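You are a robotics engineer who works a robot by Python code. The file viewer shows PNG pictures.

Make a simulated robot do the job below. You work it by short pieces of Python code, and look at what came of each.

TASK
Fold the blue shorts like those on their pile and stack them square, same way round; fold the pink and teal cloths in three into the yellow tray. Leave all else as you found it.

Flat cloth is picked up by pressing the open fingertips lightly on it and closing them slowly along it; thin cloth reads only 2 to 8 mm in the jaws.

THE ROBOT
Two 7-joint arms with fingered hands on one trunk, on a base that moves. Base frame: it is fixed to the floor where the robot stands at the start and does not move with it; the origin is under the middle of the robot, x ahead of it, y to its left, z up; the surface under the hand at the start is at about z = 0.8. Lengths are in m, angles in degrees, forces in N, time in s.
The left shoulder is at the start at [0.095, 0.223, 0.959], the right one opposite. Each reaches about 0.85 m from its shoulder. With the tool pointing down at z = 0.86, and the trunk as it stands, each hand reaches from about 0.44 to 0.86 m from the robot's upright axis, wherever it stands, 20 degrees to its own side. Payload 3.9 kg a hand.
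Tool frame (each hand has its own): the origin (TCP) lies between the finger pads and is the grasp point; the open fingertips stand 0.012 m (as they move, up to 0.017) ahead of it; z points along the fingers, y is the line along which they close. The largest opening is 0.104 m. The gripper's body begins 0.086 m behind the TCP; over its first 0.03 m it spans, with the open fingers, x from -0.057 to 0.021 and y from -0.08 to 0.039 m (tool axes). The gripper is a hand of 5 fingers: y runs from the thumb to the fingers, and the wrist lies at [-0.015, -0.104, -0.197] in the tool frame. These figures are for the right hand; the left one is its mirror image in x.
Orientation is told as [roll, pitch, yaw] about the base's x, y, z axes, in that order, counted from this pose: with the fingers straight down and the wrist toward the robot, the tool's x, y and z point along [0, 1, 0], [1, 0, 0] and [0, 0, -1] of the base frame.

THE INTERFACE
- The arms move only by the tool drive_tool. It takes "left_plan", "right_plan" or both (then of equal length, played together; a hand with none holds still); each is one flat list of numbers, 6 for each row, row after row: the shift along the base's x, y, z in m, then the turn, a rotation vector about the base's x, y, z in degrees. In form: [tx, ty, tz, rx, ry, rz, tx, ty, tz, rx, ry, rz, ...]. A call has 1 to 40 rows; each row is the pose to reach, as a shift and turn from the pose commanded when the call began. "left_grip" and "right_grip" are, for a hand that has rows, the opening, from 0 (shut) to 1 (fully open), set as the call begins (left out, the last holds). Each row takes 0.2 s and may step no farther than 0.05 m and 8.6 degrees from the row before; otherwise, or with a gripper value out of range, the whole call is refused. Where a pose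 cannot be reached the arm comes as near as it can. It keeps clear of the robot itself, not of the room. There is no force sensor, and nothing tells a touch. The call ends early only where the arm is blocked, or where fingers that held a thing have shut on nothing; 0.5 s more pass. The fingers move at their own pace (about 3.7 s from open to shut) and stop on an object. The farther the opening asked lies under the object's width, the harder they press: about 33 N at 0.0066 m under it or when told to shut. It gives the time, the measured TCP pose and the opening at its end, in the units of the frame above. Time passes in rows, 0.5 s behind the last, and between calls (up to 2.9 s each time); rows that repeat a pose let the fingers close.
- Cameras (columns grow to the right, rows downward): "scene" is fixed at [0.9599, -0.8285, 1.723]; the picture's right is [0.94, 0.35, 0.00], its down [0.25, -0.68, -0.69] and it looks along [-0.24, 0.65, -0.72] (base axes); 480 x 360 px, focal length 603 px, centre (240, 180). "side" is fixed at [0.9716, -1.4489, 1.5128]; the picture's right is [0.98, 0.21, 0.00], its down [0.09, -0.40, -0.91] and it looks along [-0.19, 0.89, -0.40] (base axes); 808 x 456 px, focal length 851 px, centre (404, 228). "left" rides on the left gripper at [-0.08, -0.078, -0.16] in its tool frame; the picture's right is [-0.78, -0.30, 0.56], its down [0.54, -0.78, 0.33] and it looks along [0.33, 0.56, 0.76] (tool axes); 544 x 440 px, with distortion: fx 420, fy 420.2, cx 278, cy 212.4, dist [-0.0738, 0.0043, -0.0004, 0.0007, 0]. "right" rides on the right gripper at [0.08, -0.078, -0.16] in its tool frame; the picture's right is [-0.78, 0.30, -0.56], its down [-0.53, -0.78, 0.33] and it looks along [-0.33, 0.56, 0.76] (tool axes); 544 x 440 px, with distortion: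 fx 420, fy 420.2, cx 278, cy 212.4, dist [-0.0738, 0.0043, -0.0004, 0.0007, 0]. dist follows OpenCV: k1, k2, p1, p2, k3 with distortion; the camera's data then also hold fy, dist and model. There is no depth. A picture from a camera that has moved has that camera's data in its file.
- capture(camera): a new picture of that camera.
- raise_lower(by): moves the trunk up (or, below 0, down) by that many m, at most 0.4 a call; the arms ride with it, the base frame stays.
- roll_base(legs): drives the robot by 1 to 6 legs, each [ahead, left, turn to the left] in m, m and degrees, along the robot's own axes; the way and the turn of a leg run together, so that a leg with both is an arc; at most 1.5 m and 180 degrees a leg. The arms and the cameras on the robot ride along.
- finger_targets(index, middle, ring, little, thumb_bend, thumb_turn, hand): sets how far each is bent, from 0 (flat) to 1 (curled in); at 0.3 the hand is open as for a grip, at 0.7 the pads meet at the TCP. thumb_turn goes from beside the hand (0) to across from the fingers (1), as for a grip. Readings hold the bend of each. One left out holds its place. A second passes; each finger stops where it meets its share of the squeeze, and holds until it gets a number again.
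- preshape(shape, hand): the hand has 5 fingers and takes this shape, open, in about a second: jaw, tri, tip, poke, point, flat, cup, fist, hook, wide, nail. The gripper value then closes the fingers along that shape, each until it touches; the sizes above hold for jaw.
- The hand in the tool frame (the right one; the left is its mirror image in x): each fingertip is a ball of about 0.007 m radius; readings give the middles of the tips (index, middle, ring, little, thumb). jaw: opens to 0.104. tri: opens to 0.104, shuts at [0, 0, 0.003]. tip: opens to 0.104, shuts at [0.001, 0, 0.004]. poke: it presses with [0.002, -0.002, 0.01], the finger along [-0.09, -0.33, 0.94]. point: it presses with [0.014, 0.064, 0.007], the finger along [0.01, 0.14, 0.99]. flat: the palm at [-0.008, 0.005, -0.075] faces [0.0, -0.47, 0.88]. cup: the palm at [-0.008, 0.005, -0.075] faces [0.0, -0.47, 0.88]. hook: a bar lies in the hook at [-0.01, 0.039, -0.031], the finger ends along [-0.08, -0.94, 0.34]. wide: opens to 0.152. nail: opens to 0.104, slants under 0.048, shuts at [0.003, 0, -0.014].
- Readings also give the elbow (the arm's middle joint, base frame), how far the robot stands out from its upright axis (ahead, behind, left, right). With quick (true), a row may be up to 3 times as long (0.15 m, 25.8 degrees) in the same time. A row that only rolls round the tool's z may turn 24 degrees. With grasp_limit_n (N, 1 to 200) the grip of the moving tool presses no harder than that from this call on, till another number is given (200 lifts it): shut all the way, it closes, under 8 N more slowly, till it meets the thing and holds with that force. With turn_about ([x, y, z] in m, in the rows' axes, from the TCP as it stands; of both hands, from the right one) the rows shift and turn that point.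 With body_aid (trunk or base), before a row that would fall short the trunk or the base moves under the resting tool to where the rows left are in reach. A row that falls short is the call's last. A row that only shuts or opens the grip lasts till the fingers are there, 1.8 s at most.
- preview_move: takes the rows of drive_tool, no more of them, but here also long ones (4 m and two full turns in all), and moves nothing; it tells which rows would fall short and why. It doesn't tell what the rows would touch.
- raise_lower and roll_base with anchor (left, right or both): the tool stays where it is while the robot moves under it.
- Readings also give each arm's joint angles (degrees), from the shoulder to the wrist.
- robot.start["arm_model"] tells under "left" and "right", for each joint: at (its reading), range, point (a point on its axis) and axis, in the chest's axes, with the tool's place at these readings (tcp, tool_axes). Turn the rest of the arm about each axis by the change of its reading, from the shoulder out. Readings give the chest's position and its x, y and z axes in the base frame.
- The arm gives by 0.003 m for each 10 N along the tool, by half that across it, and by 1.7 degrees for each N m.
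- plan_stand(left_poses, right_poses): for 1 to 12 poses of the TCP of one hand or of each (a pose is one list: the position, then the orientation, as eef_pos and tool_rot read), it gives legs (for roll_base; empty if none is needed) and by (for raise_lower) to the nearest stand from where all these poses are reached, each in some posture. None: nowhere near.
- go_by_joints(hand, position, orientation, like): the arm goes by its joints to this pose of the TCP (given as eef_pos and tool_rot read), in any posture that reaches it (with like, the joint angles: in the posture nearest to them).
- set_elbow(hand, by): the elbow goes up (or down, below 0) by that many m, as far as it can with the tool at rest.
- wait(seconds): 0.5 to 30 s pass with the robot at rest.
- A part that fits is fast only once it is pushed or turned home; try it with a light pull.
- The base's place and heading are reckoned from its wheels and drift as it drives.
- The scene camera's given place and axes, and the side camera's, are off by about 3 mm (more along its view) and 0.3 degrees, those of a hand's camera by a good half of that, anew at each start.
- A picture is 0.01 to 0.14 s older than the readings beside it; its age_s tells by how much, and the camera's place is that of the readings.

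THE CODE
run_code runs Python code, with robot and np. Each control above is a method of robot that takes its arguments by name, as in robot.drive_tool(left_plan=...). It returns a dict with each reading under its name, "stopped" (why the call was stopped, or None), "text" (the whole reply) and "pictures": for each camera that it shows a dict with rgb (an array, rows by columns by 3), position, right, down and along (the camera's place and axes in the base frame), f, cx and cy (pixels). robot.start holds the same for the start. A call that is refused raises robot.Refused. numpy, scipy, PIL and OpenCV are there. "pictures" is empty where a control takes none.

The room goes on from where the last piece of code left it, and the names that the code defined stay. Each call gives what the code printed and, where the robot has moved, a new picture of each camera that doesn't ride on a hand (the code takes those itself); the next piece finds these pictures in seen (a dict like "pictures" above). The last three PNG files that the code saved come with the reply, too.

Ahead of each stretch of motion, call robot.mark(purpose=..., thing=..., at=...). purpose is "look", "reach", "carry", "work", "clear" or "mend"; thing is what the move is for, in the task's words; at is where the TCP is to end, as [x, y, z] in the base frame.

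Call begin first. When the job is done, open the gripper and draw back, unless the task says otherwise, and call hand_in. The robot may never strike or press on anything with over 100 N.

Request:
begin()

```text
The code runs in /workdir/runs/start0.
time: 0.0
left_eef_pos: [0.5311, 0.2451, 0.9528]
left_tool_rot: [0.0, 0.1, 0.1]
left_opening: 0.1036
left_shape: jaw
left_bend: [0.3, 0.3, 0.3, 0.3, 0.3, 0.97]
left_fingertips: [[-0.0059, 0.0581, 0.0028], [0.011, 0.0589, 0.0047], [0.0278, 0.0599, 0.0], [0.043, 0.0566, -0.019], [0.0007, -0.0592, 0.0023]]
left_joint angles: [119.2, 56.6, -66.5, 112.7, 78.1, -97.0, 52.5]
left_elbow: [0.285, 0.486, 1.006]
right_eef_pos: [0.4854, -0.1939, 0.9162]
right_tool_rot: [0.0, 0.0, 0.0]
right_opening: 0.1036
right_shape: jaw
right_bend: [0.3, 0.3, 0.3, 0.3, 0.3, 0.97]
right_fingertips: [[0.0047, 0.0573, 0.0029], [-0.0107, 0.0593, 0.0038], [-0.0276, 0.0583, -0.0008], [-0.0424, 0.0566, -0.0199], [-0.0002, -0.0589, 0.0023]]
right_joint angles: [118.4, 54.5, -68.9, 125.8, -102.5, 98.0, -112.4]
right_elbow: [0.295, -0.479, 1.005]
trunk travel left (down, up): [-0.098, 0.294]
robot x, y, heading: [0.0013, 0.0015, -0.1]
stands out: [0.61, 0.45, 0.56, 0.55]
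chest position: [0.0595, 0.0003, 0.9699]
chest axes: [[0.9532, 0.0, -0.3024], [0.0, 1.0, -0.0002], [0.3024, 0.0002, 0.9532]]
at 0 s; pictures: scene, side
```

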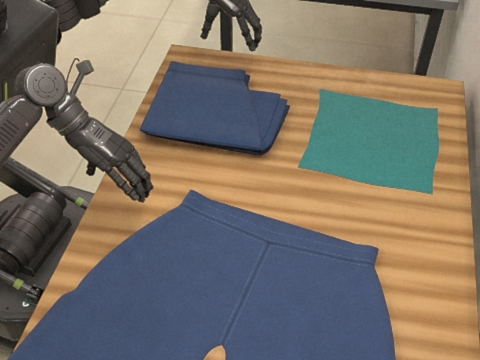

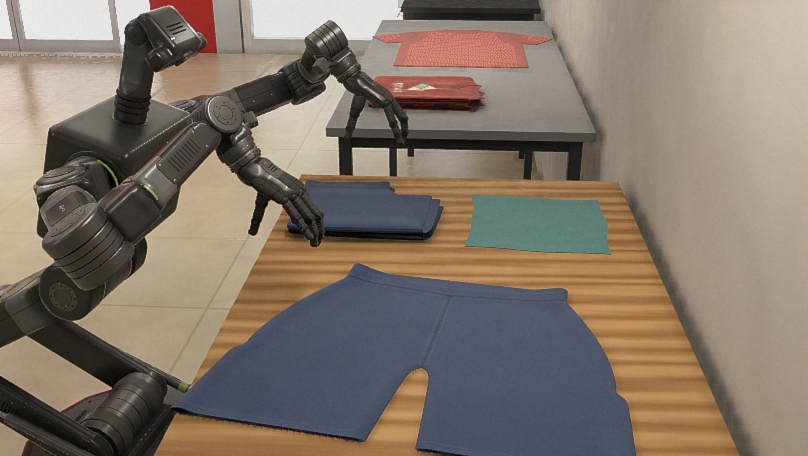

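```python
from PIL import Image
import cv2, json
print(robot.start.keys())
def save(p,name,scale=1):
    im=Image.fromarray(p['rgb'])
    if scale!=1: im=im.resize((int(im.width*scale),int(im.height*scale)),Image.LANCZOS)
    im.save(name)
P={}
for c in ['left','right','scene','side']:
    r=robot.capture(camera=c)
    print(c, r.keys())
    p=r['pictures'][c]
    P[c]=p
    print({k:v for k,v in p.items() if k!='rgb'})
save(P['left'],'l.png',1.5); save(P['right'],'r.png',1.5); save(P['scene'],'s.png',2.5)
print(robot.start['arm_model'])
```

```text
dict_keys(['stopped', 'text', 'time', 'left_eef_pos', 'left_tool_rot', 'left_opening', 'left_shape', 'left_bend', 'left_fingertips', 'left_joint angles', 'left_elbow', 'right_eef_pos', 'right_tool_rot', 'right_opening', 'right_shape', 'right_bend', 'right_fingertips', 'right_joint angles', 'right_elbow', 'trunk travel left (down, up)', 'robot x, y, heading', 'stands out', 'chest position', 'chest axes', 'pictures', 'arm_model'])
left dict_keys(['stopped', 'text', 'taken', 'pictures'])
{'position': array([0.4546, 0.165 , 1.1124]), 'right': array([-0.2964, -0.7771, -0.5551]), 'down': array([-0.7786,  0.5333, -0.3309]), 'along': array([ 0.5531,  0.3342, -0.7632]), 'f': 420.0, 'cx': 278.0, 'cy': 212.4, 'fy': 420.2, 'dist': array([-0.0738,  0.0043, -0.0004,  0.0007,  0.    ]), 'model': 'radial', 'age_s': 0.036}
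right dict_keys(['stopped', 'text', 'taken', 'pictures'])
{'position': array([ 0.4086, -0.1138,  1.0768]), 'right': array([ 0.2971, -0.7764,  0.5559]), 'down': array([-0.7774, -0.5347, -0.3313]), 'along': array([ 0.5544, -0.3337, -0.7624]), 'f': 420.0, 'cx': 278.0, 'cy': 212.4, 'fy': 420.2, 'dist': array([-0.0738,  0.0043, -0.0004,  0.0007,  0.    ]), 'model': 'radial', 'age_s': 0.032}
scene dict_keys(['stopped', 'text', 'taken', 'pictures'])
{'position': array([ 0.9599, -0.8285,  1.723 ]), 'right': array([0.9361, 0.3517, 0.    ]), 'down': array([ 0.2549, -0.6785, -0.689 ]), 'along': array([-0.2423,  0.645 , -0.7248]), 'f': 603.3, 'cx': 240.0, 'cy': 180.0, 'age_s': 0.085}
side dict_keys(['stopped', 'text', 'taken', 'pictures'])
{'position': array([ 0.9716, -1.4489,  1.5128]), 'right': array([0.9771, 0.2127, 0.    ]), 'down': array([ 0.0861, -0.3955, -0.9144]), 'along': array([-0.1945,  0.8935, -0.4047]), 'f': 850.9, 'cx': 404.0, 'cy': 228.0, 'age_s': 0.041}
{'left': {'at': [119.19, 56.61, -66.49, 112.65, 78.1, -96.97, 52.55], 'range': [[-66.0, 170.0], [-23.0, 147.0], [-147.0, 147.0], [2.0, 144.0], [-164.0, 164.0], [-115.0, 115.0], [-172.0, 172.0]], 'point': [[0.0374, 0.1534, 0.0001], [0.0373, 0.2229, 0.0001], [0.0845, 0.305, 0.0266], [0.2039, 0.4863, 0.1029], [0.2407, 0.4217, 0.168], [0.2923, 0.2597, 0.2838], [0.3372, 0.2598, 0.2519]], 'axis': [[0.0, -1.0, -0.0002], [-0.4899, -0.0002, 0.8718], [-0.4797, -0.8349, -0.2698], [0.7396, -0.2194, -0.6363], [-0.2509, 0.7874, -0.5631], [-0.4586, -0.609, -0.6472], [-0.8158, -0.0003, 0.5783]], 'slides': [False, False, False, False, False, False, False], 'tcp': [0.4517, 0.2448, 0.1275], 'tool_axes': [[-0.0009, 1.0, -0.0007], [0.9528, 0.0011, 0.3035], [0.3035, -0.0004, -0.9528]]}, 'right': {'at': [118.41, 54.54, -68.9, 125.75, -102.5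, 98.0, -112.41], 'range': [[-66.0, 170.0], [-23.0, 147.0], [-147.0, 147.0], [2.0, 144.0], [-164.0, 164.0], [-115.0, 115.0], [-172.0, 172.0]], 'point': [[0.0374, -0.1537, 0.0], [0.0374, -0.2232, 0.0], [0.0875, -0.3033, 0.0273], [0.2142, -0.4792, 0.1045], [0.2384, -0.3976, 0.1546], [0.2598, -0.2094, 0.2347], [0.3047, -0.2093, 0.2029]], 'axis': [[0.0, -1.0, -0.0002], [0.4781, 0.0002, -0.8783], [0.5096, -0.8145, 0.2772], [-0.7036, -0.209, 0.6792], [0.1042, 0.9151, 0.3895], [-0.534, 0.3819, -0.7543], [0.8164, 0.0008, -0.5775]], 'slides': [False, False, False, False, False, False, False], 'tcp': [0.4193, -0.1942, 0.0786], 'tool_axes': [[-0.0002, 1.0, 0.001], [0.9525, -0.0001, 0.3044], [0.3044, 0.0011, -0.9525]]}}
at 0 s; pictures: l.png, r.png, s.png
```

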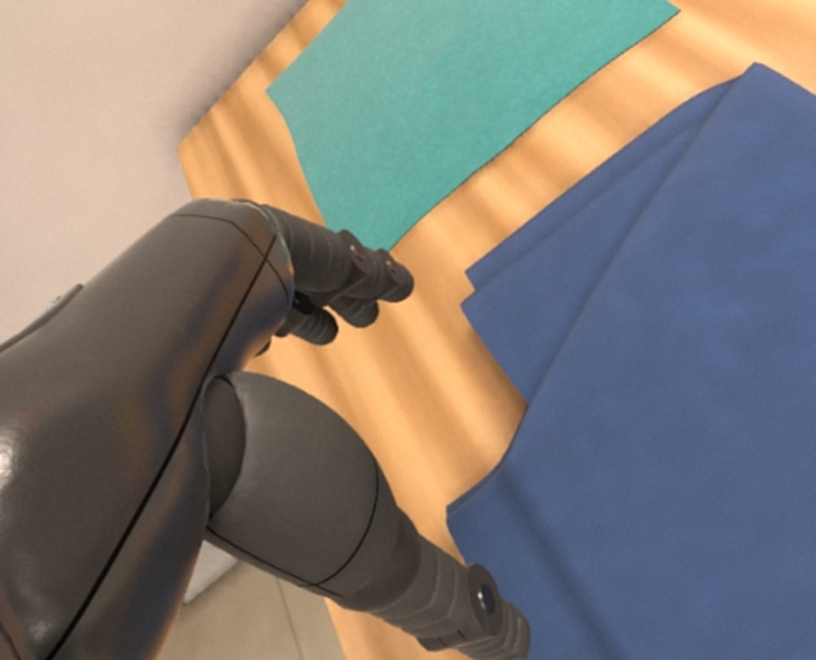

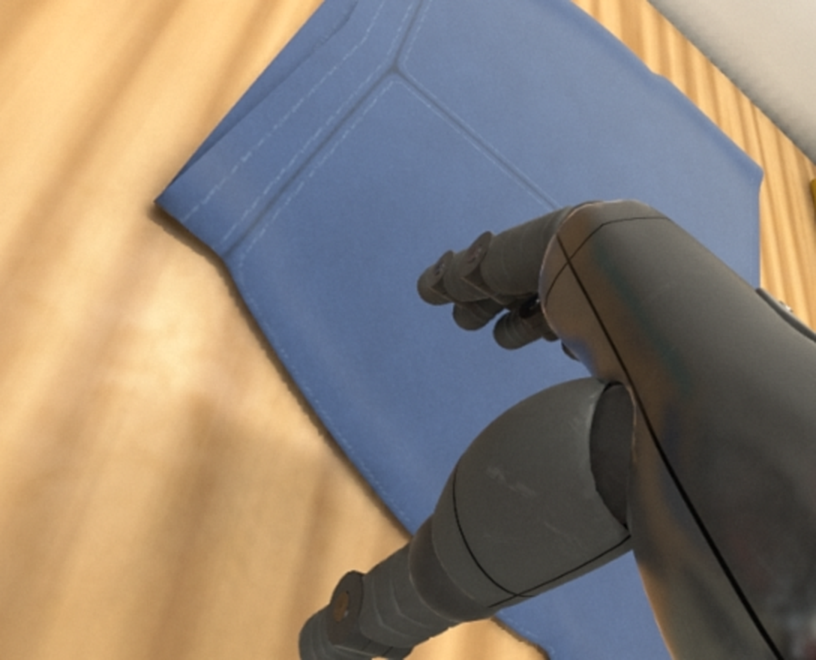

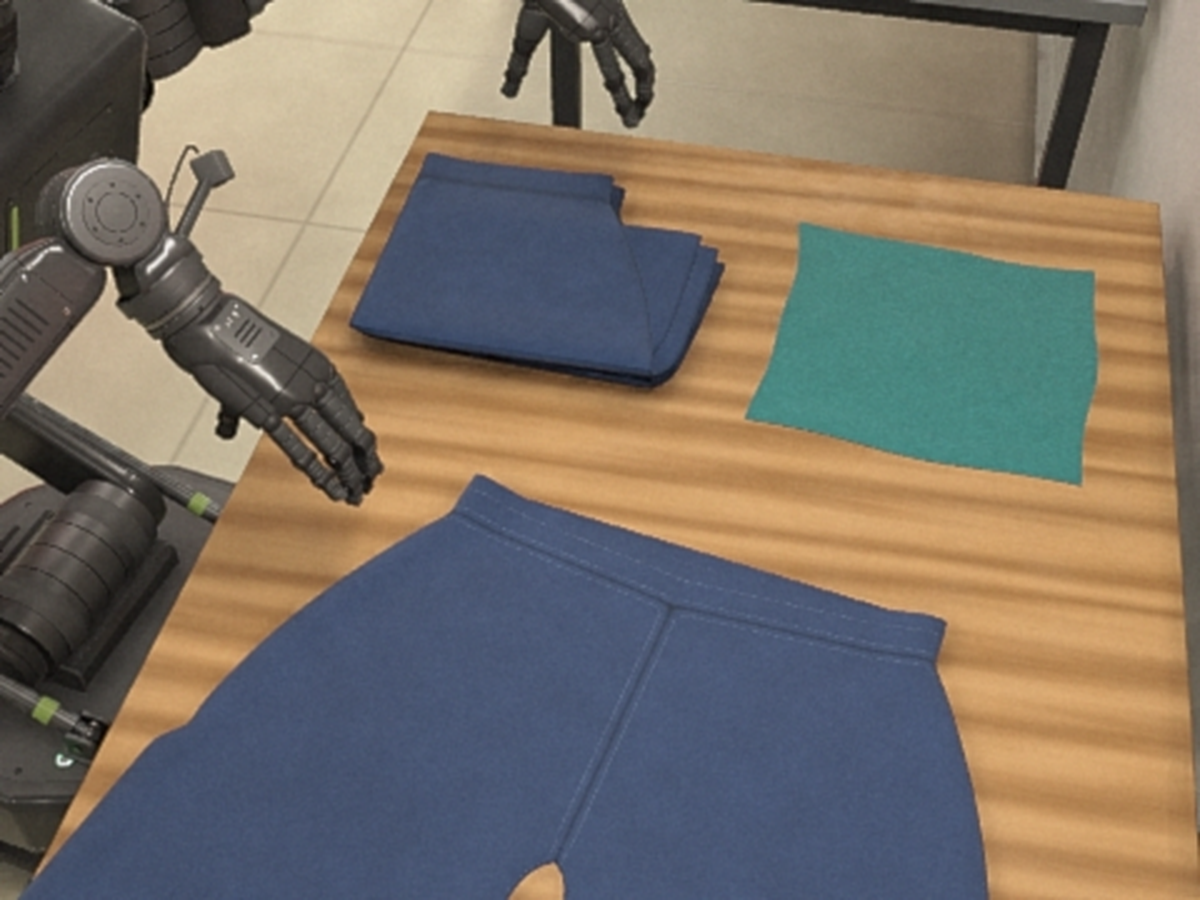

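```python
def ray(p,u,v):
    if 'dist' in p and p.get('dist') is not None:
        K=np.array([[p['f'],0,p['cx']],[0,p.get('fy',p['f']),p['cy']],[0,0,1.]])
        x,y=cv2.undistortPoints(np.array([[[u,v]]],float),K,np.array(p['dist'],float))[0,0]
    else:
        x=(u-p['cx'])/p['f']; y=(v-p['cy'])/p['f']
    d=np.array(p['along'])+x*np.array(p['right'])+y*np.array(p['down'])
    return np.array(p['position'],float), d/np.linalg.norm(d)
def hit(p,u,v,z):
    o,d=ray(p,u,v); return o+d*(z-o[2])/d[2]
def tri(obs):
    A=np.zeros((3,3)); b=np.zeros(3); R=[]
    for p,u,v in obs:
        o,d=ray(p,u,v); M=np.eye(3)-np.outer(d,d); A+=M; b+=M@o; R.append((o,M))
    x=np.linalg.solve(A,b)
    return x,[round(float(np.linalg.norm(M@(x-o))),4) for o,M in R]
def proj(p,X):
    X=np.asarray(X,float); d=X-np.array(p['position'])
    z=d@np.array(p['along']); x=d@np.array(p['right'])/z; y=d@np.array(p['down'])/z
    bad=z<=0.01
    if 'dist' in p and p.get('dist') is not None:
        k1,k2,p1,p2,k3=p['dist']; r2=x*x+y*y
        bad=bad|(r2>1.5)
        s=1+k1*r2+k2*r2**2+k3*r2**3
        x,y=x*s+2*p1*x*y+p2*(r2+2*x*x), y*s+p1*(r2+2*y*y)+2*p2*x*y
    u=p['f']*x+p['cx']; v=p.get('fy',p['f'])*y+p['cy']
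    u=np.where(bad,-1e4,u)
    return u,v
from PIL import ImageDraw
def top(p,z,xr=(0.3,1.25),yr=(-0.85,0.5),res=0.00125,grid=0.1,name=None,pts=None):
    # picture: up = +x, left = +y
    xs=np.arange(xr[1],xr[0],-res); ys=np.arange(yr[1],yr[0],-res)
    X=np.stack([np.repeat(xs[:,None],len(ys),1),np.repeat(ys[None],len(xs),0),np.full((len(xs),len(ys)),z)],-1)
    u,v=proj(p,X)
    im=cv2.remap(p['rgb'],(u-0.5).astype(np.float32),(v-0.5).astype(np.float32),cv2.INTER_CUBIC)
    I=Image.fromarray(im); D=ImageDraw.Draw(I,'RGBA')
    if grid:
        for x in np.arange(np.ceil(xr[0]/grid)*grid,xr[1],grid):
            r=(xr[1]-x)/res; D.line([(0,r),(I.width,r)],fill=(255,255,255,70)); D.text((2,r-11),'%.2f'%x,fill=(255,255,0,255))
        for y in np.arange(np.ceil(yr[0]/grid)*grid,yr[1],grid):
            c=(yr[1]-y)/res; D.line([(c,0),(c,I.height)],fill=(255,255,255,70)); D.text((c+2,2),'%.2f'%y,fill=(255,255,0,255))
    if pts is not None:
        for q in pts:
            c=(yr[1]-q[1])/res; r=(xr[1]-q[0])/res; D.ellipse([c-3,r-3,c+3,r+3],outline=(255,0,0,255))
    if name: I.save(name)
    return I
S0=P['scene']; D0=P['side']; L0=P['left']; R0=P['right']
print(tri([(S0,800/2.5,223/2.5),(D0,472,195.5),(L0,390/1.5,252/1.5)]))
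print(tri([(S0,747/2.5,417/2.5),(D0,465.5,246),(L0,681/1.5,11/1.5)]))
print(tri([(S0,1094/2.5,271/2.5),(D0,598,200),(L0,267/1.5,91/1.5)]))
print(tri([(S0,1160/2.5,204/2.5),(D0,619,182),(L0,178/1.5,150/1.5)]))
print(tri([(S0,478/2.5,474/2.5),(D0,357,263),(R0,156/1.5,202/1.5)]))
print(tri([(S0,429/2.5,153/2.5),(D0,306,181)]))
print(tri([(S0,656/2.5,374/2.5),(L0,755/1.5,63/1.5)]))
print(tri([(S0,612/2.5,176/2.5),(L0,447/1.5,508/1.5)]))
top(S0,0.8,name='a.png'); top(D0,0.8,name='b.png'); save(D0,'c.png',2)
```

```text
(array([0.73751077, 0.30649811, 0.816482  ]), [0.0148, 0.0086, 0.0112])
(array([0.76086636, 0.06666978, 0.8016514 ]), [0.0056, 0.0059, 0.0031])
(array([1.01408282, 0.36791872, 0.80211788]), [0.0073, 0.0062, 0.0029])
(array([1.0618276 , 0.50453817, 0.7973822 ]), [0.007, 0.0061, 0.0027])
(array([ 0.57666878, -0.08337577,  0.81354527]), [0.0048, 0.0082, 0.0063])
(array([0.35283524, 0.30552814, 0.81709134]), [0.005, 0.005])
(array([0.67353078, 0.06785842, 0.82841712]), [0.0011, 0.0011])
(array([0.5467837 , 0.30433402, 0.84197854]), [0.0, 0.0])
at 0 s; pictures: a.png, b.png, c.png
```

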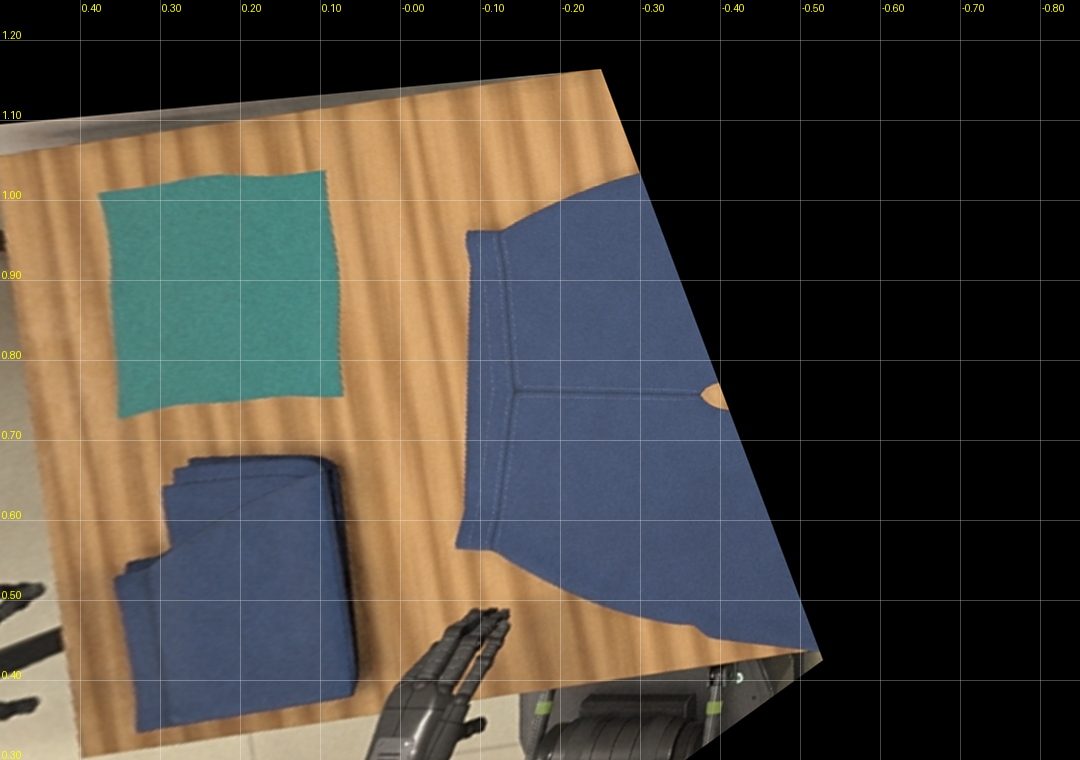

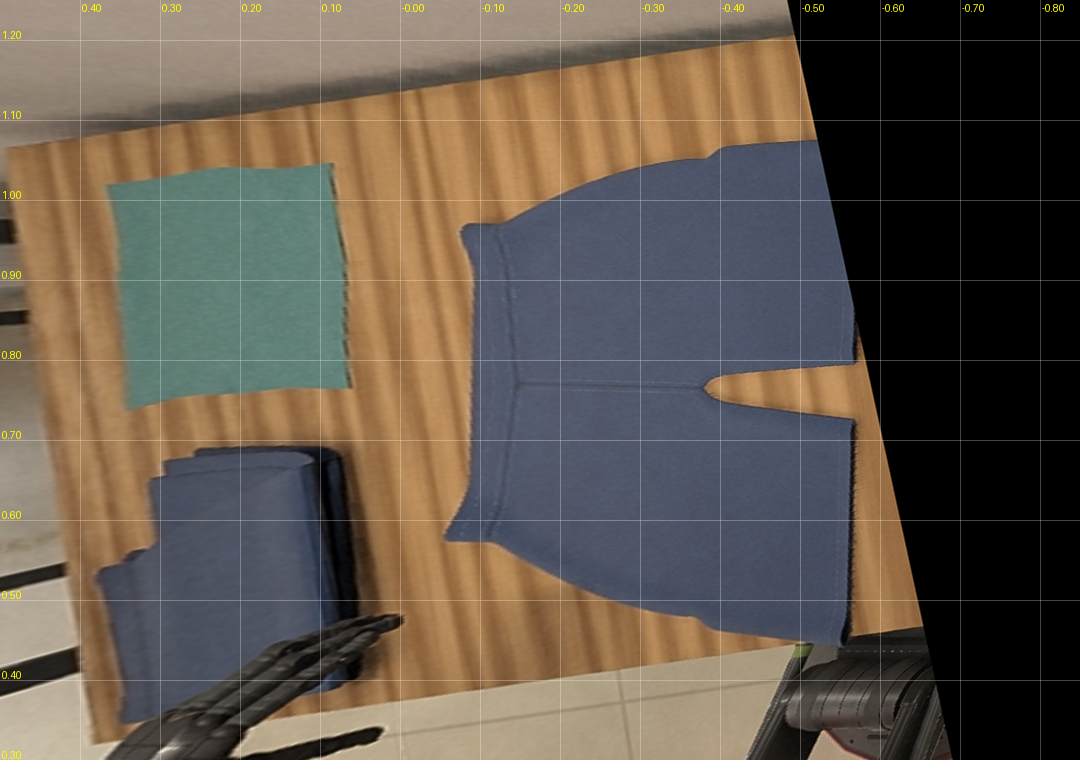

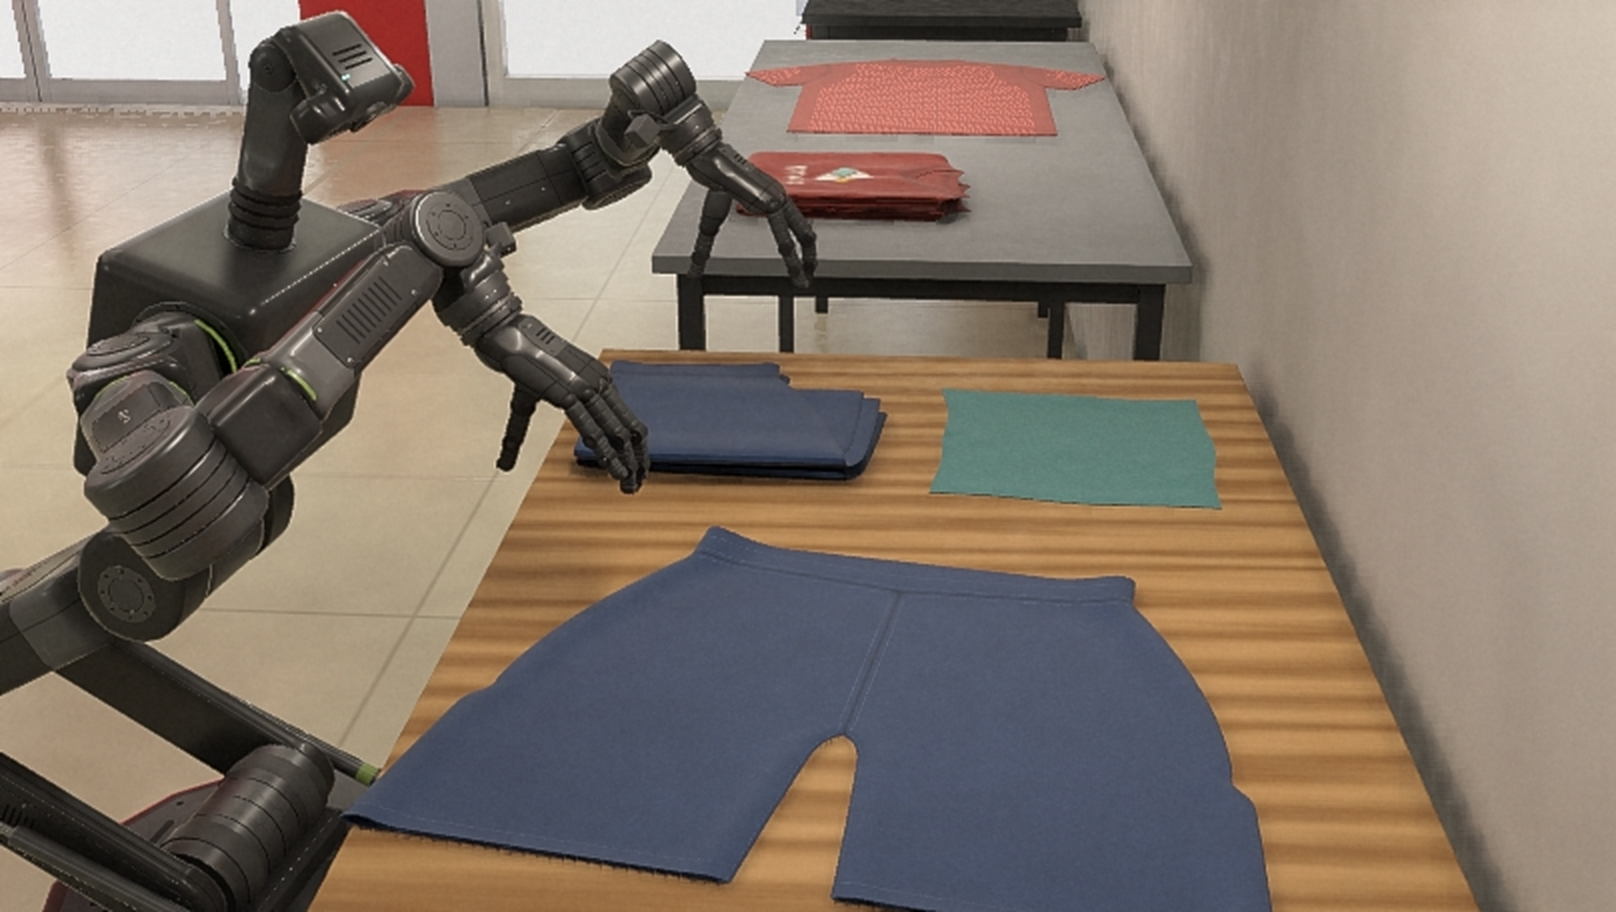

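```python
import time
from scipy.spatial.transform import Rotation as Rot
def hity(p,u,v,y):
    o,d=ray(p,u,v); return o+d*(y-o[1])/d[1]
for nm,(u,v),ys in [('chest top back',(100,255),[-0.12]),('chest top front',(380,230),[0.0,0.12]),('chest front low',(352,400),[0,0.12]),('waist joint front',(293,500),[0,0.08]),('link joint',(130,590),[-0.08]),('link joint front',(205,600),[0,0.05]),('low joint',(215,850),[-0.1]),('low joint front',(330,780),[0.08]),('head front',(412,90),[0,0.08]),('head low',(310,140),[-0.08])]:
    print(nm,[hity(D0,u/2,v/2,y).round(3) for y in ys])
print(tri([(S0,10/2.5,640/2.5),(D0,205/2,860/2)]), tri([(S0,200/2.5,505/2.5),(D0,367/2,774/2)]))
print('tray px',hit(R0,542,127,0.83),hit(R0,524,205,0.81))
print(robot.start['text'])
top(R0,0.8,xr=(0.3,1.4),yr=(-1.2,0.1),name='a.png')
top(L0,0.825,xr=(0.3,0.8),yr=(0.0,0.45),res=0.0006,grid=0.05,name='b.png')
top(S0,0.825,xr=(0.3,0.8),yr=(0.0,0.45),res=0.0006,grid=0.05,name='c.png')
```

```text
chest top back [array([ 0.018, -0.12 ,  1.05 ])]
chest top front [array([0.238, 0.   , 1.053]), array([0.178, 0.12 , 1.015])]
chest front low [array([0.188, 0.   , 0.874]), array([0.124, 0.12 , 0.821])]
waist joint front [array([0.108, 0.   , 0.755]), array([0.061, 0.08 , 0.713])]
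link joint [array([-0.044, -0.08 ,  0.674])]
link joint front [array([-0.013,  0.   ,  0.623]), array([-0.047,  0.05 ,  0.592])]
low joint [array([ 0.017, -0.1  ,  0.37 ])]
low joint front [array([0.059, 0.08 , 0.346])]
head front [array([0.285, 0.   , 1.188]), array([0.247, 0.08 , 1.17 ])]
head low [array([ 0.22 , -0.08 ,  1.157])]
(array([ 0.02049428, -0.13493626,  0.38751204]), [0.0075, 0.0075]) (array([0.0478849 , 0.17687757, 0.29084204]), [0.006, 0.006])
tray px [ 1.08545658 -0.65323306  0.83      ] [ 0.88008033 -0.61284811  0.81      ]
time: 0.0
left_eef_pos: [0.5311, 0.2451, 0.9528]
left_tool_rot: [0.0, 0.1, 0.1]
left_opening: 0.1036
left_shape: jaw
left_bend: [0.3, 0.3, 0.3, 0.3, 0.3, 0.97]
left_fingertips: [[-0.0059, 0.0581, 0.0028], [0.011, 0.0589, 0.0047], [0.0278, 0.0599, 0.0], [0.043, 0.0566, -0.019], [0.0007, -0.0592, 0.0023]]
left_joint angles: [119.2, 56.6, -66.5, 112.7, 78.1, -97.0, 52.5]
left_elbow: [0.285, 0.486, 1.006]
right_eef_pos: [0.4854, -0.1939, 0.9162]
right_tool_rot: [0.0, 0.0, 0.0]
right_opening: 0.1036
right_shape: jaw
right_bend: [0.3, 0.3, 0.3, 0.3, 0.3, 0.97]
right_fingertips: [[0.0047, 0.0573, 0.0029], [-0.0107, 0.0593, 0.0038], [-0.0276, 0.0583, -0.0008], [-0.0424, 0.0566, -0.0199], [-0.0002, -0.0589, 0.0023]]
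right_joint angles: [118.4, 54.5, -68.9, 125.8, -102.5, 98.0, -112.4]
right_elbow: [0.295, -0.479, 1.005]
trunk travel left (down, up): [-0.098, 0.294]
robot x, y, heading: [0.0013, 0.0015, -0.1]
stands out: [0.61, 0.45, 0.56, 0.55]
chest position: [0.0595, 0.0003, 0.9699]
chest axes: [[0.9532, 0.0, -0.3024], [0.0, 1.0, -0.0002], [0.3024, 0.0002, 0.9532]]
at 0 s; pictures: a.png, b.png, c.png
```

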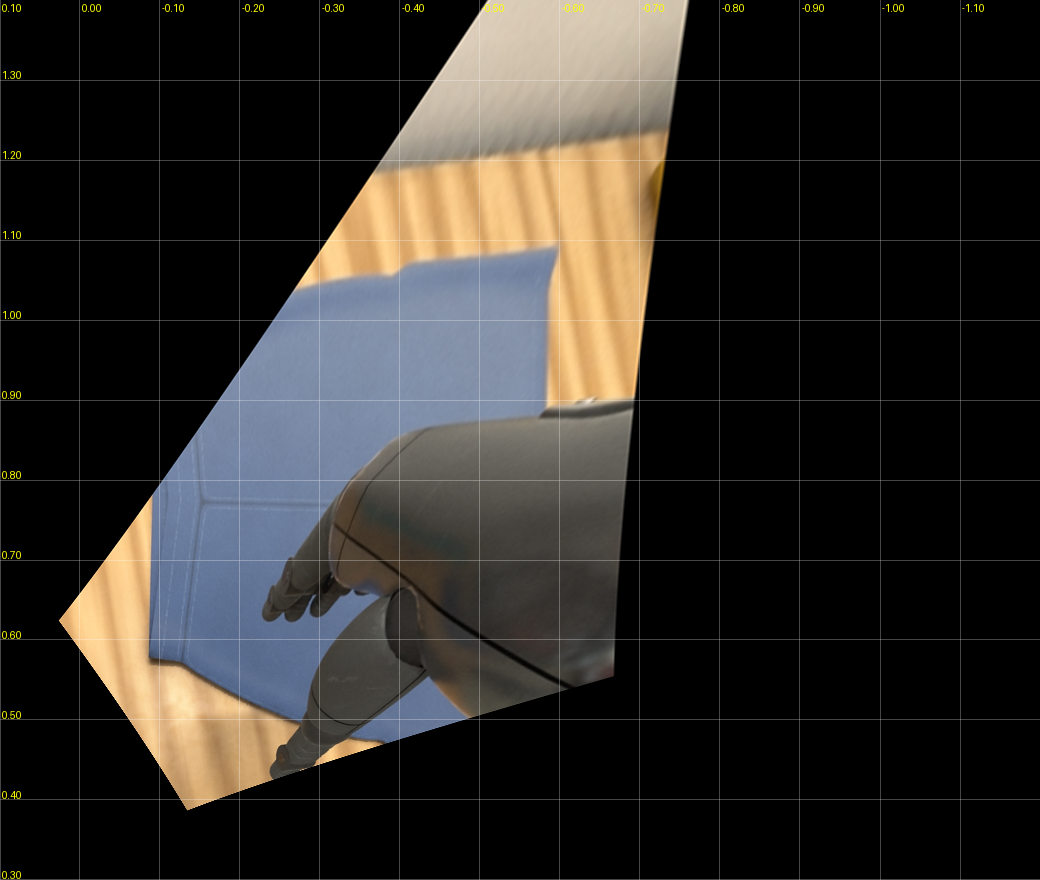

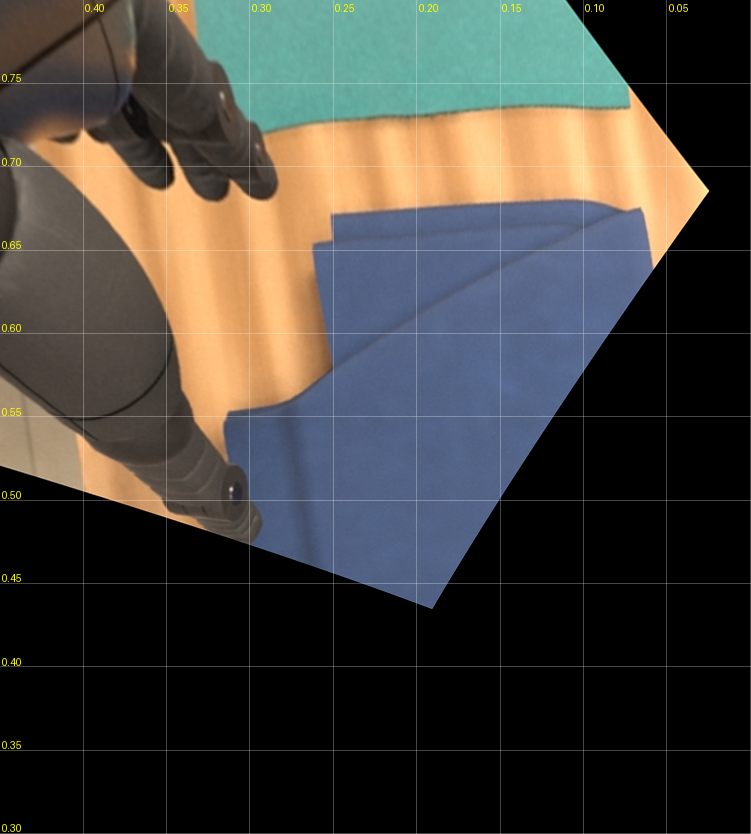

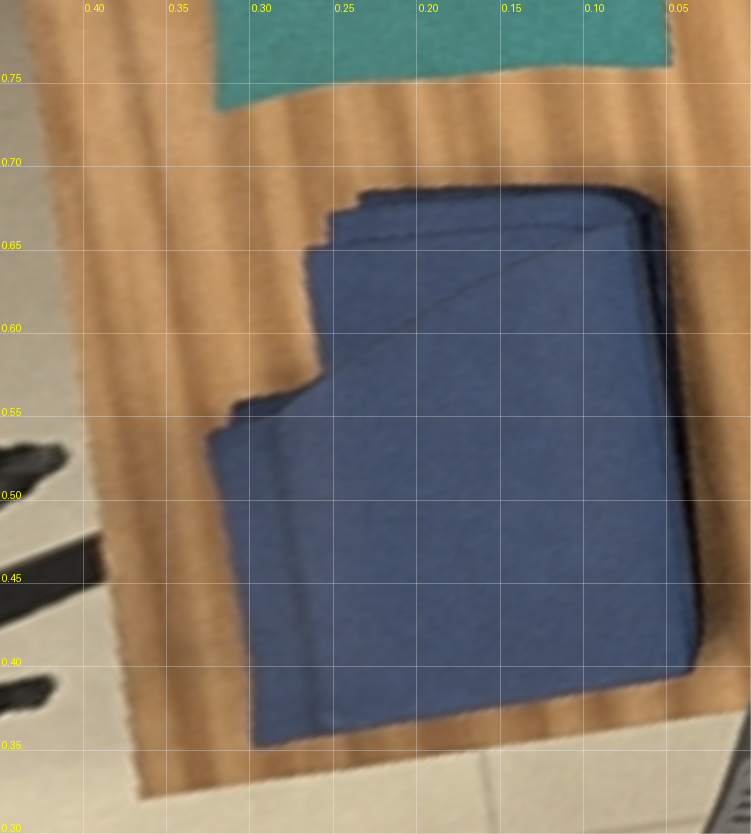

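```python
from scipy.optimize import least_squares
AM=robot.start['arm_model']
R00=np.array([[0,1,0],[1,0,0],[0,0,-1.]]).T
def Rtool(rpy): return Rot.from_euler('xyz',rpy,degrees=True).as_matrix()@R00
def rpy_of(R): return Rot.from_matrix(R@R00.T).as_euler('xyz',degrees=True)
def rod(a,t):
    K=np.array([[0,-a[2],a[1]],[a[2],0,-a[0]],[-a[1],a[0],0]]); return np.eye(3)+np.sin(t)*K+(1-np.cos(t))*K@K
_M={h:dict(at=np.array(AM[h]['at']),pt=np.array(AM[h]['point']),ax=np.array([np.array(a)/np.linalg.norm(a) for a in AM[h]['axis']]),tcp=np.array(AM[h]['tcp']),R=np.array(AM[h]['tool_axes']).T,rg=np.array(AM[h]['range'])) for h in AM}
def fk(h,q,full=False):
    m=_M[h]; R=np.eye(3); t=np.zeros(3); pts=[]; axs=[]
    for i in range(7):
        pts.append(R@m['pt'][i]+t); axs.append(R@m['ax'][i])
        Ri=rod(m['ax'][i],np.radians(q[i]-m['at'][i])); ti=m['pt'][i]-Ri@m['pt'][i]
        t=R@ti+t; R=R@Ri
    if full: return R@m['tcp']+t,R@m['R'],np.array(pts),np.array(axs)
    return R@m['tcp']+t,R@m['R']
def chest(bx,by,hd,cx=0.0582,cz=0.9699,pitch=17.6):
    Rz=rod([0,0,1],np.radians(hd)); return np.array([bx,by,0])+Rz@np.array([cx,0,cz]), Rz@rod([0,1,0],np.radians(pitch))
def ik(h,ch,pos,R,q0=None,it=60,marg=3):
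    m=_M[h]; q=np.array(m['at'] if q0 is None else q0,float)
    pc=ch[1].T@(np.array(pos)-ch[0]); Rc=ch[1].T@R
    lo=m['rg'][:,0]+marg; hi=m['rg'][:,1]-marg
    for k in range(it):
        p,Rr,pts,axs=fk(h,q,True)
        e=np.r_[pc-p,0.2*Rot.from_matrix(Rc@Rr.T).as_rotvec()]
        if np.linalg.norm(e)<2e-4: break
        J=np.vstack([np.cross(axs,p-pts).T,0.2*axs.T])
        for _ in range(3):
            dq=np.degrees(J.T@np.linalg.solve(J@J.T+1e-4*np.eye(6),e))
            blk=((q<=lo+1e-6)&(dq<0))|((q>=hi-1e-6)&(dq>0))
            if not blk.any(): break
            J[:,blk]=0
        dq*=min(1,15/max(1e-9,np.abs(dq).max()))
        q=np.clip(q+dq,lo,hi)
    el=ch[1]@pts[3]+ch[0]
    return q,np.linalg.norm(e),el
for h in ['left','right']:
    print(h,ik(h,chest(0.0013,0.0015,0),robot.start[h+'_eef_pos'],Rtool(robot.start[h+'_tool_rot'])))
np.set_printoptions(precision=4,suppress=True,linewidth=170)
for bx,by,hd in [(0.0,-0.3,0),(0.05,-0.3,0),(0.1,-0.3,0),(0.1,-0.2,0),(0.15,-0.2,0),(0.2,-0.2,0),(0.2,-0.3,0)]:
    ch=chest(bx,by,hd); print(bx,by,hd)
    for h,ps in [('left',[(0.6,-0.11,0.81),(0.77,-0.11,0.97),(0.95,-0.11,0.82)]),('right',[(0.49,-0.52,0.81),(0.76,-0.52,1.05),(1.04,-0.52,0.82)])]:
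        for p in ps:
            q,e,el=ik(h,ch,p,Rtool([0,0,0])); print('  ',h,p,q.round(0),round(e,3),el.round(2))
r=robot.plan_stand(left_poses=[[0.6,-0.11,0.81,0,0,0],[0.77,-0.11,0.97,0,0,0],[0.94,-0.11,0.82,0,0,0]],right_poses=[[0.49,-0.52,0.81,0,0,0],[0.76,-0.52,1.05,0,0,0],[1.03,-0.52,0.82,0,0,0]])
print(r)
```

```text
left (array([118.9710327 ,  56.24773259, -66.73330502, 112.28021622,
        77.80728573, -96.79794542,  52.55679373]), np.float64(2.093857197116061e-05), array([0.28682103, 0.48653942, 1.00586517]))
right (array([ 118.12101434,   54.6203027 ,  -69.10517842,  125.38885862,
       -102.82356545,   97.70555876, -112.86428728]), np.float64(2.7827543651956084e-05), array([ 0.29518199, -0.47797222,  1.00360241]))
0.0 -0.3 0
   left (0.6, -0.11, 0.81) [104.  48. -77. 108.  59. -82.  59.] 0.0 [0.33 0.15 0.95]
   left (0.77, -0.11, 0.97) [122.  16. -72.  38.  68. -80.  21.] 0.0 [ 0.4  -0.01  1.05]
   left (0.95, -0.11, 0.82) [107.   1. -82.   5.  78. -46.   6.] 0.113 [ 0.42 -0.05  0.95]
   right (0.49, -0.52, 0.81) [ 104.   63.  -76.  132. -118.   85. -113.] 0.0 [ 0.26 -0.81  0.95]
   right (0.76, -0.52, 1.05) [ 135.   12.  -92.   22.  -90.   79. -169.] 0.004 [ 0.38 -0.57  1.11]
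   right (1.04, -0.52, 0.82) [ 103.    3.  -88.    6.  -94.   36. -169.] 0.197 [ 0.42 -0.56  0.93]
0.05 -0.3 0
   left (0.6, -0.11, 0.81) [104.  52. -77. 119.  60. -85.  65.] 0.0 [0.36 0.17 0.95]
   left (0.77, -0.11, 0.97) [121.  26. -72.  61.  68. -86.  33.] 0.0 [0.44 0.05 1.03]
   left (0.95, -0.11, 0.82) [109.   1. -80.   5.  76. -51.   6.] 0.066 [ 0.47 -0.05  0.97]
   right (0.49, -0.52, 0.81) [ 106.   67.  -76.  141. -115.   88. -108.] 0.002 [ 0.29 -0.82  0.96]
   right (0.76, -0.52, 1.05) [ 129.   24.  -72.   50. -108.   90. -156.] 0.0 [ 0.43 -0.64  1.08]
   right (1.04, -0.52, 0.82) [ 105.    3.  -85.    6.  -97.   41. -169.] 0.147 [ 0.47 -0.56  0.95]
0.1 -0.3 0
   left (0.6, -0.11, 0.81) [104.  56. -76. 129.  61. -88.  71.] 0.0 [0.39 0.18 0.95]
   left (0.77, -0.11, 0.97) [120.  34. -71.  78.  69. -90.  41.] 0.0 [0.47 0.09 1.03]
   left (0.95, -0.11, 0.82) [111.   1. -78.   5.  75. -57.   5.] 0.022 [ 0.52 -0.05  0.98]
   right (0.49, -0.52, 0.81) [ 125.   69.  -92.  141. -103.   84. -107.] 0.034 [ 0.33 -0.82  1.  ]
   right (0.76, -0.52, 1.05) [ 129.   32.  -70.   68. -106.   95. -147.] 0.0 [ 0.46 -0.68  1.07]
   right (1.04, -0.52, 0.82) [ 107.    3.  -83.    6.  -99.   46. -169.] 0.1 [ 0.52 -0.56  0.96]
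0.1 -0.2 0
   left (0.6, -0.11, 0.81) [108.  37. -80. 125.  59. -96.  84.] 0.0 [0.47 0.2  0.96]
   left (0.77, -0.11, 0.97) [122.  21. -73.  73.  67. -91.  49.] 0.0 [0.5  0.12 1.04]
   left (0.95, -0.11, 0.82) [111.  -8. -80.   5.  71. -56.  16.] 0.031 [ 0.52 -0.    0.98]
   right (0.49, -0.52, 0.81) [ 111.   95.  -79.  141. -103.   74. -132.] 0.015 [ 0.19 -0.75  0.96]
   right (0.76, -0.52, 1.05) [ 129.   41.  -69.   64. -105.   94. -160.] 0.0 [ 0.43 -0.62  1.06]
   right (1.04, -0.52, 0.82) [ 110.   19.  -96.   23.  -94.   38. -169.] 0.096 [ 0.52 -0.47  0.96]
0.15 -0.2 0
   left (0.6, -0.11, 0.81) [ 108.   37.  -80.  134.   61. -100.   92.] 0.0 [0.52 0.2  0.97]
   left (0.77, -0.11, 0.97) [122.  26. -73.  87.  69. -96.  57.] 0.0 [0.54 0.15 1.04]
   left (0.95, -0.11, 0.82) [109.   4. -77.  33.  62. -66.  30.] 0.0 [0.57 0.03 0.97]
   right (0.49, -0.52, 0.81) [ 127.  102.  -90.  141.  -93.   78. -141.] 0.041 [ 0.2  -0.75  0.94]
   right (0.76, -0.52, 1.05) [ 129.   48.  -67.   78. -103.   98. -153.] 0.0 [ 0.46 -0.65  1.05]
   right (1.04, -0.52, 0.82) [ 111.   18.  -93.   20.  -97.   46. -169.] 0.056 [ 0.56 -0.5   0.99]
0.2 -0.2 0
   left (0.6, -0.11, 0.81) [ 109.   34.  -78.  141.   66. -106.  100.] 0.007 [0.57 0.19 0.97]
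   left (0.77, -0.11, 0.97) [ 123.   29.  -71.   98.   72. -100.   65.] 0.0 [0.58 0.17 1.04]
   left (0.95, -0.11, 0.82) [108.  16. -78.  59.  59. -73.  45.] 0.0 [0.61 0.09 0.97]
   right (0.49, -0.52, 0.81) [ 144.  112.  -99.  141.  -84.   87. -151.] 0.065 [ 0.21 -0.73  0.89]
   right (0.76, -0.52, 1.05) [ 129.   54.  -65.   89.  -99.  102. -148.] 0.0 [ 0.48 -0.68  1.04]
   right (1.04, -0.52, 0.82) [ 114.   22.  -99.   28.  -90.   52. -169.] 0.025 [ 0.6  -0.53  0.99]
0.2 -0.3 0
   left (0.6, -0.11, 0.81) [108.  59. -75. 141.  72. -95.  79.] 0.028 [0.48 0.19 0.97]
   left (0.77, -0.11, 0.97) [121.  44. -69. 102.  75. -98.  54.] 0.0 [0.53 0.14 1.02]
   left (0.95, -0.11, 0.82) [107.  28. -76.  64.  62. -71.  37.] 0.0 [0.59 0.06 0.96]
   right (0.49, -0.52, 0.81) [ 156.   69. -118.  141.  -81.   81. -113.] 0.097 [ 0.39 -0.82  1.05]
   right (0.76, -0.52, 1.05) [ 130.   43.  -67.   93. -100.  104. -134.] 0.0 [ 0.52 -0.73  1.06]
   right (1.04, -0.52, 0.82) [ 113.    9.  -97.   17.  -90.   55. -169.] 0.011 [ 0.62 -0.56  0.99]
{'stopped': None, 'text': 'legs: [[0.375, -0.15, 0.0]]\nby: 0.2', 'legs': [[0.375, -0.15, 0.0]], 'by': 0.2, 'pictures': {}}
at 0 s; pictures: scene, side
```

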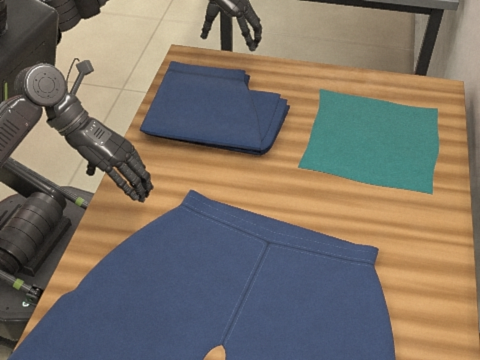

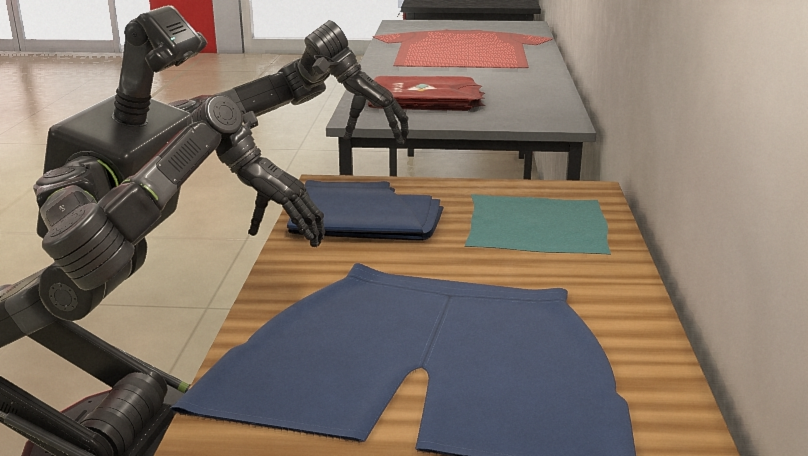

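```python
ST={}
def upd(r,show=True):
    global ST
    ST=r
    if show:
        print('t',r['time'],'stopped',r['stopped'])
        for h in ['left','right']:
            print(' ',h,r[h+'_eef_pos'],r[h+'_tool_rot'],'op',r[h+'_opening'],'q',r[h+'_joint angles'],'el',r[h+'_elbow'])
        print('  base',r['robot x, y, heading'],'chest',r['chest position'],'pitch %.1f'%np.degrees(np.arcsin(-r['chest axes'][0][2])),'trunk',r['trunk travel left (down, up)'],'out',r['stands out'])
    return r
def cap(*cs):
    out=[robot.capture(camera=c)['pictures'][c] for c in cs]
    return out if len(out)>1 else out[0]
robot.mark(purpose='reach',thing='blue shorts',at=[0.49,-0.52,0.81])
r=upd(robot.raise_lower(by=0.15))
L1,R1=cap('left','right')
save(L1,'l.png',1.5); save(R1,'r.png',1.5)
```

```text
t 2.5 stopped None
  left [0.5319, 0.2453, 1.1018] [-0.2, 0.2, 0.0] op 0.1036 q [86.9, 44.8, -46.5, 101.3, 61.9, -103.2, 41.5] el [0.274, 0.443, 1.112]
  right [0.486, -0.1936, 1.0647] [-0.1, 0.0, 0.1] op 0.1036 q [96.1, 49.5, -66.0, 115.2, -111.9, 95.5, -120.2] el [0.258, -0.46, 1.145]
  base [0.0013, 0.0015, -0.1] chest [-0.0057, 0.0001, 1.1324] pitch 4.4 trunk [-0.248, 0.144] out [0.61, 0.39, 0.52, 0.53]
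at 2 s; pictures: scene, side, l.png, r.png
```

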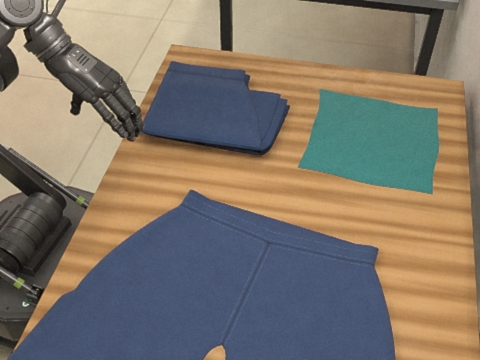

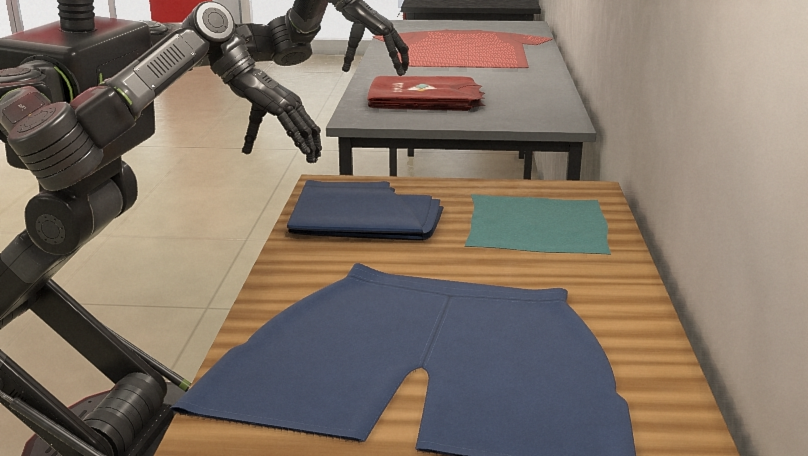

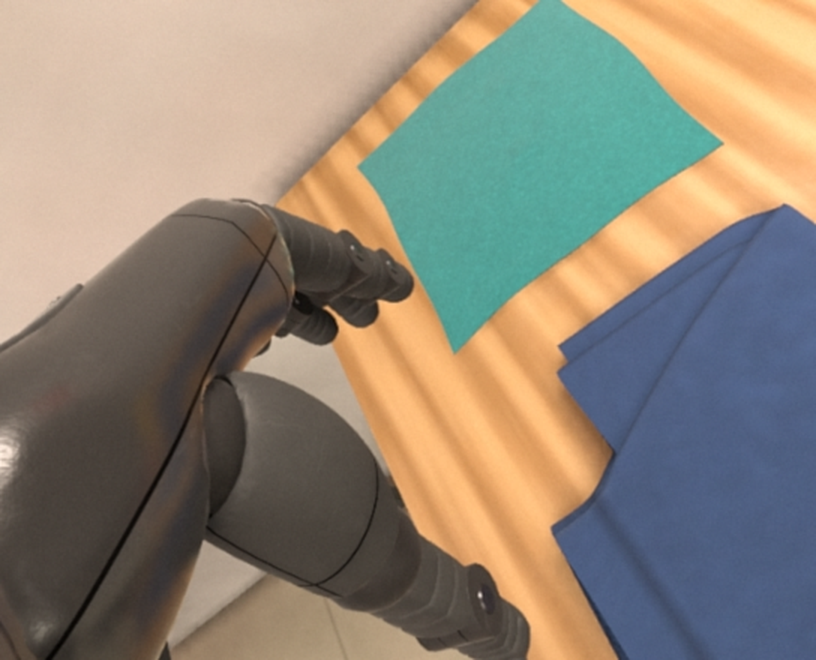

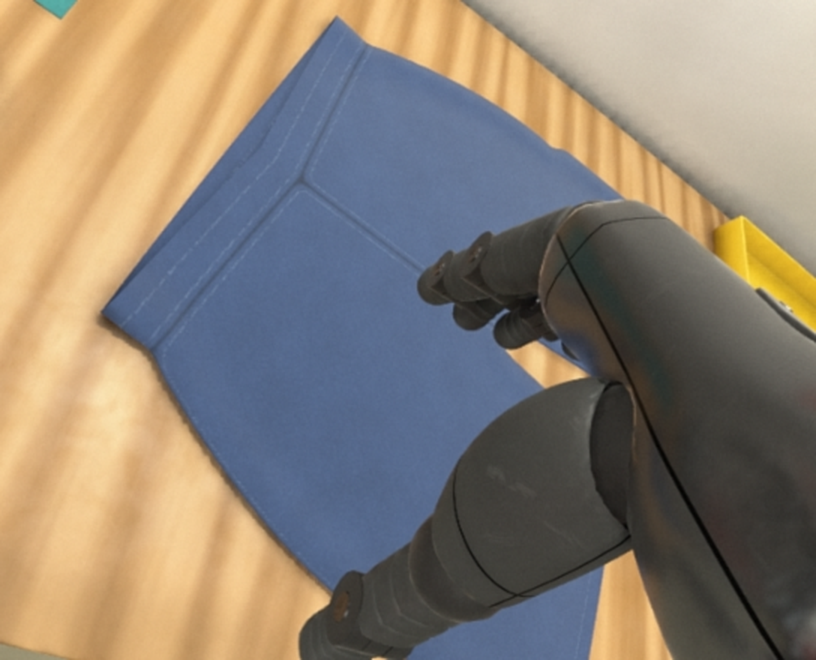

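```python
S1=seen['scene']; D1=seen['side']
def topa(p,z,xr,yr,res):
    xs=np.arange(xr[1],xr[0],-res); ys=np.arange(yr[1],yr[0],-res)
    X=np.stack([np.repeat(xs[:,None],len(ys),1),np.repeat(ys[None],len(xs),0),np.full((len(xs),len(ys)),z)],-1)
    u,v=proj(p,X); H,W=p['rgb'].shape[:2]
    ok=(u>1)&(u<W-1)&(v>1)&(v<H-1)
    im=cv2.remap(p['rgb'],(u-0.5).astype(np.float32),(v-0.5).astype(np.float32),cv2.INTER_CUBIC)
    return im,ok,X
def masks(im):
    f=im.astype(float); r,g,b=f[...,0],f[...,1],f[...,2]
    return dict(teal=(g>r*1.15)&(g>b*0.97)&(g>60), blue=(b>r*1.12)&(b>g*1.06)&(b>35), wood=(r>b*1.35)&(r>g*1.08)&(g>b*1.15))
def crop(p,u,v,w=40,s=8):
    im=Image.fromarray(p['rgb']).crop((int(u-w),int(v-w),int(u+w),int(v+w))).resize((2*w*s,2*w*s),Image.BICUBIC); return im
# teal corners in each camera via mask contour
def corners(p,key,n=4):
    im=cv2.resize(p['rgb'],None,fx=4,fy=4,interpolation=cv2.INTER_CUBIC)
    m=masks(cv2.GaussianBlur(im,(0,0),2))[key].astype(np.uint8)
    cs,_=cv2.findContours(m,cv2.RETR_EXTERNAL,cv2.CHAIN_APPROX_NONE); c=max(cs,key=cv2.contourArea)
    return (c[:,0,:]+0.5)/4
def outline(p,key,z):
    c=corners(p,key)[::3]; return np.array([hit(p,u,v,z) for u,v in c])
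import matplotlib; matplotlib.use('Agg'); import matplotlib.pyplot as plt
fig,ax=plt.subplots(1,1,figsize=(14,10))
for nm,p in [('S',S1),('D',D1),('L0',L0),('L1',L1),('R0',R0),('R1',R1)]:
    for key,z in [('teal',0.801),('blue',0.804)]:
        try:
            o=outline(p,key,z); ax.plot(-o[:,1],o[:,0],lw=0.8,label=nm+key)
        except Exception as e: pass
ax.set_xlim(-0.42,0.65); ax.set_ylim(0.35,1.12); ax.set_aspect('equal'); ax.grid(); ax.legend(); plt.tight_layout(); plt.savefig('a.png'); plt.close()
for nm,(u,v),ys in [('chest front low',(155,135),[0,0.12]),('waist front',(137,195),[0,0.08]),('link front',(95,235),[0,0.08])]:
    print(nm,[hity(D1,u,v,y).round(3) for y in ys])
def chest2(bx,by,hd): return chest(bx,by,hd,-0.007,1.1324,4.4)
for bx,by,hd in [(0.1,-0.3,0),(0.15,-0.3,0),(0.2,-0.2,0),(0.28,-0.3,0),(0.28,-0.25,8)]:
    ch=chest2(bx,by,hd); print(bx,by,hd)
    for h,ps in [('left',[(0.6,-0.11,0.81),(0.77,-0.11,0.97),(0.95,-0.11,0.82)]),('right',[(0.49,-0.52,0.81),(0.76,-0.52,1.05),(1.04,-0.52,0.82)])]:
        for p in ps:
            q,e,el=ik(h,ch,p,Rtool([0,0,0]),ST[h+'_joint angles']); print('  ',h,p,q.round(0),round(e,3),el.round(2))
```

```text
Traceback (most recent call last):
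  File "code6", line 23, in <module>
    import matplotlib; matplotlib.use('Agg'); import matplotlib.pyplot as plt
    ^^^^^^^^^^^^^^^^^
ModuleNotFoundError: No module named 'matplotlib'
at 2 s; pictures: none, as the robot has not moved
```

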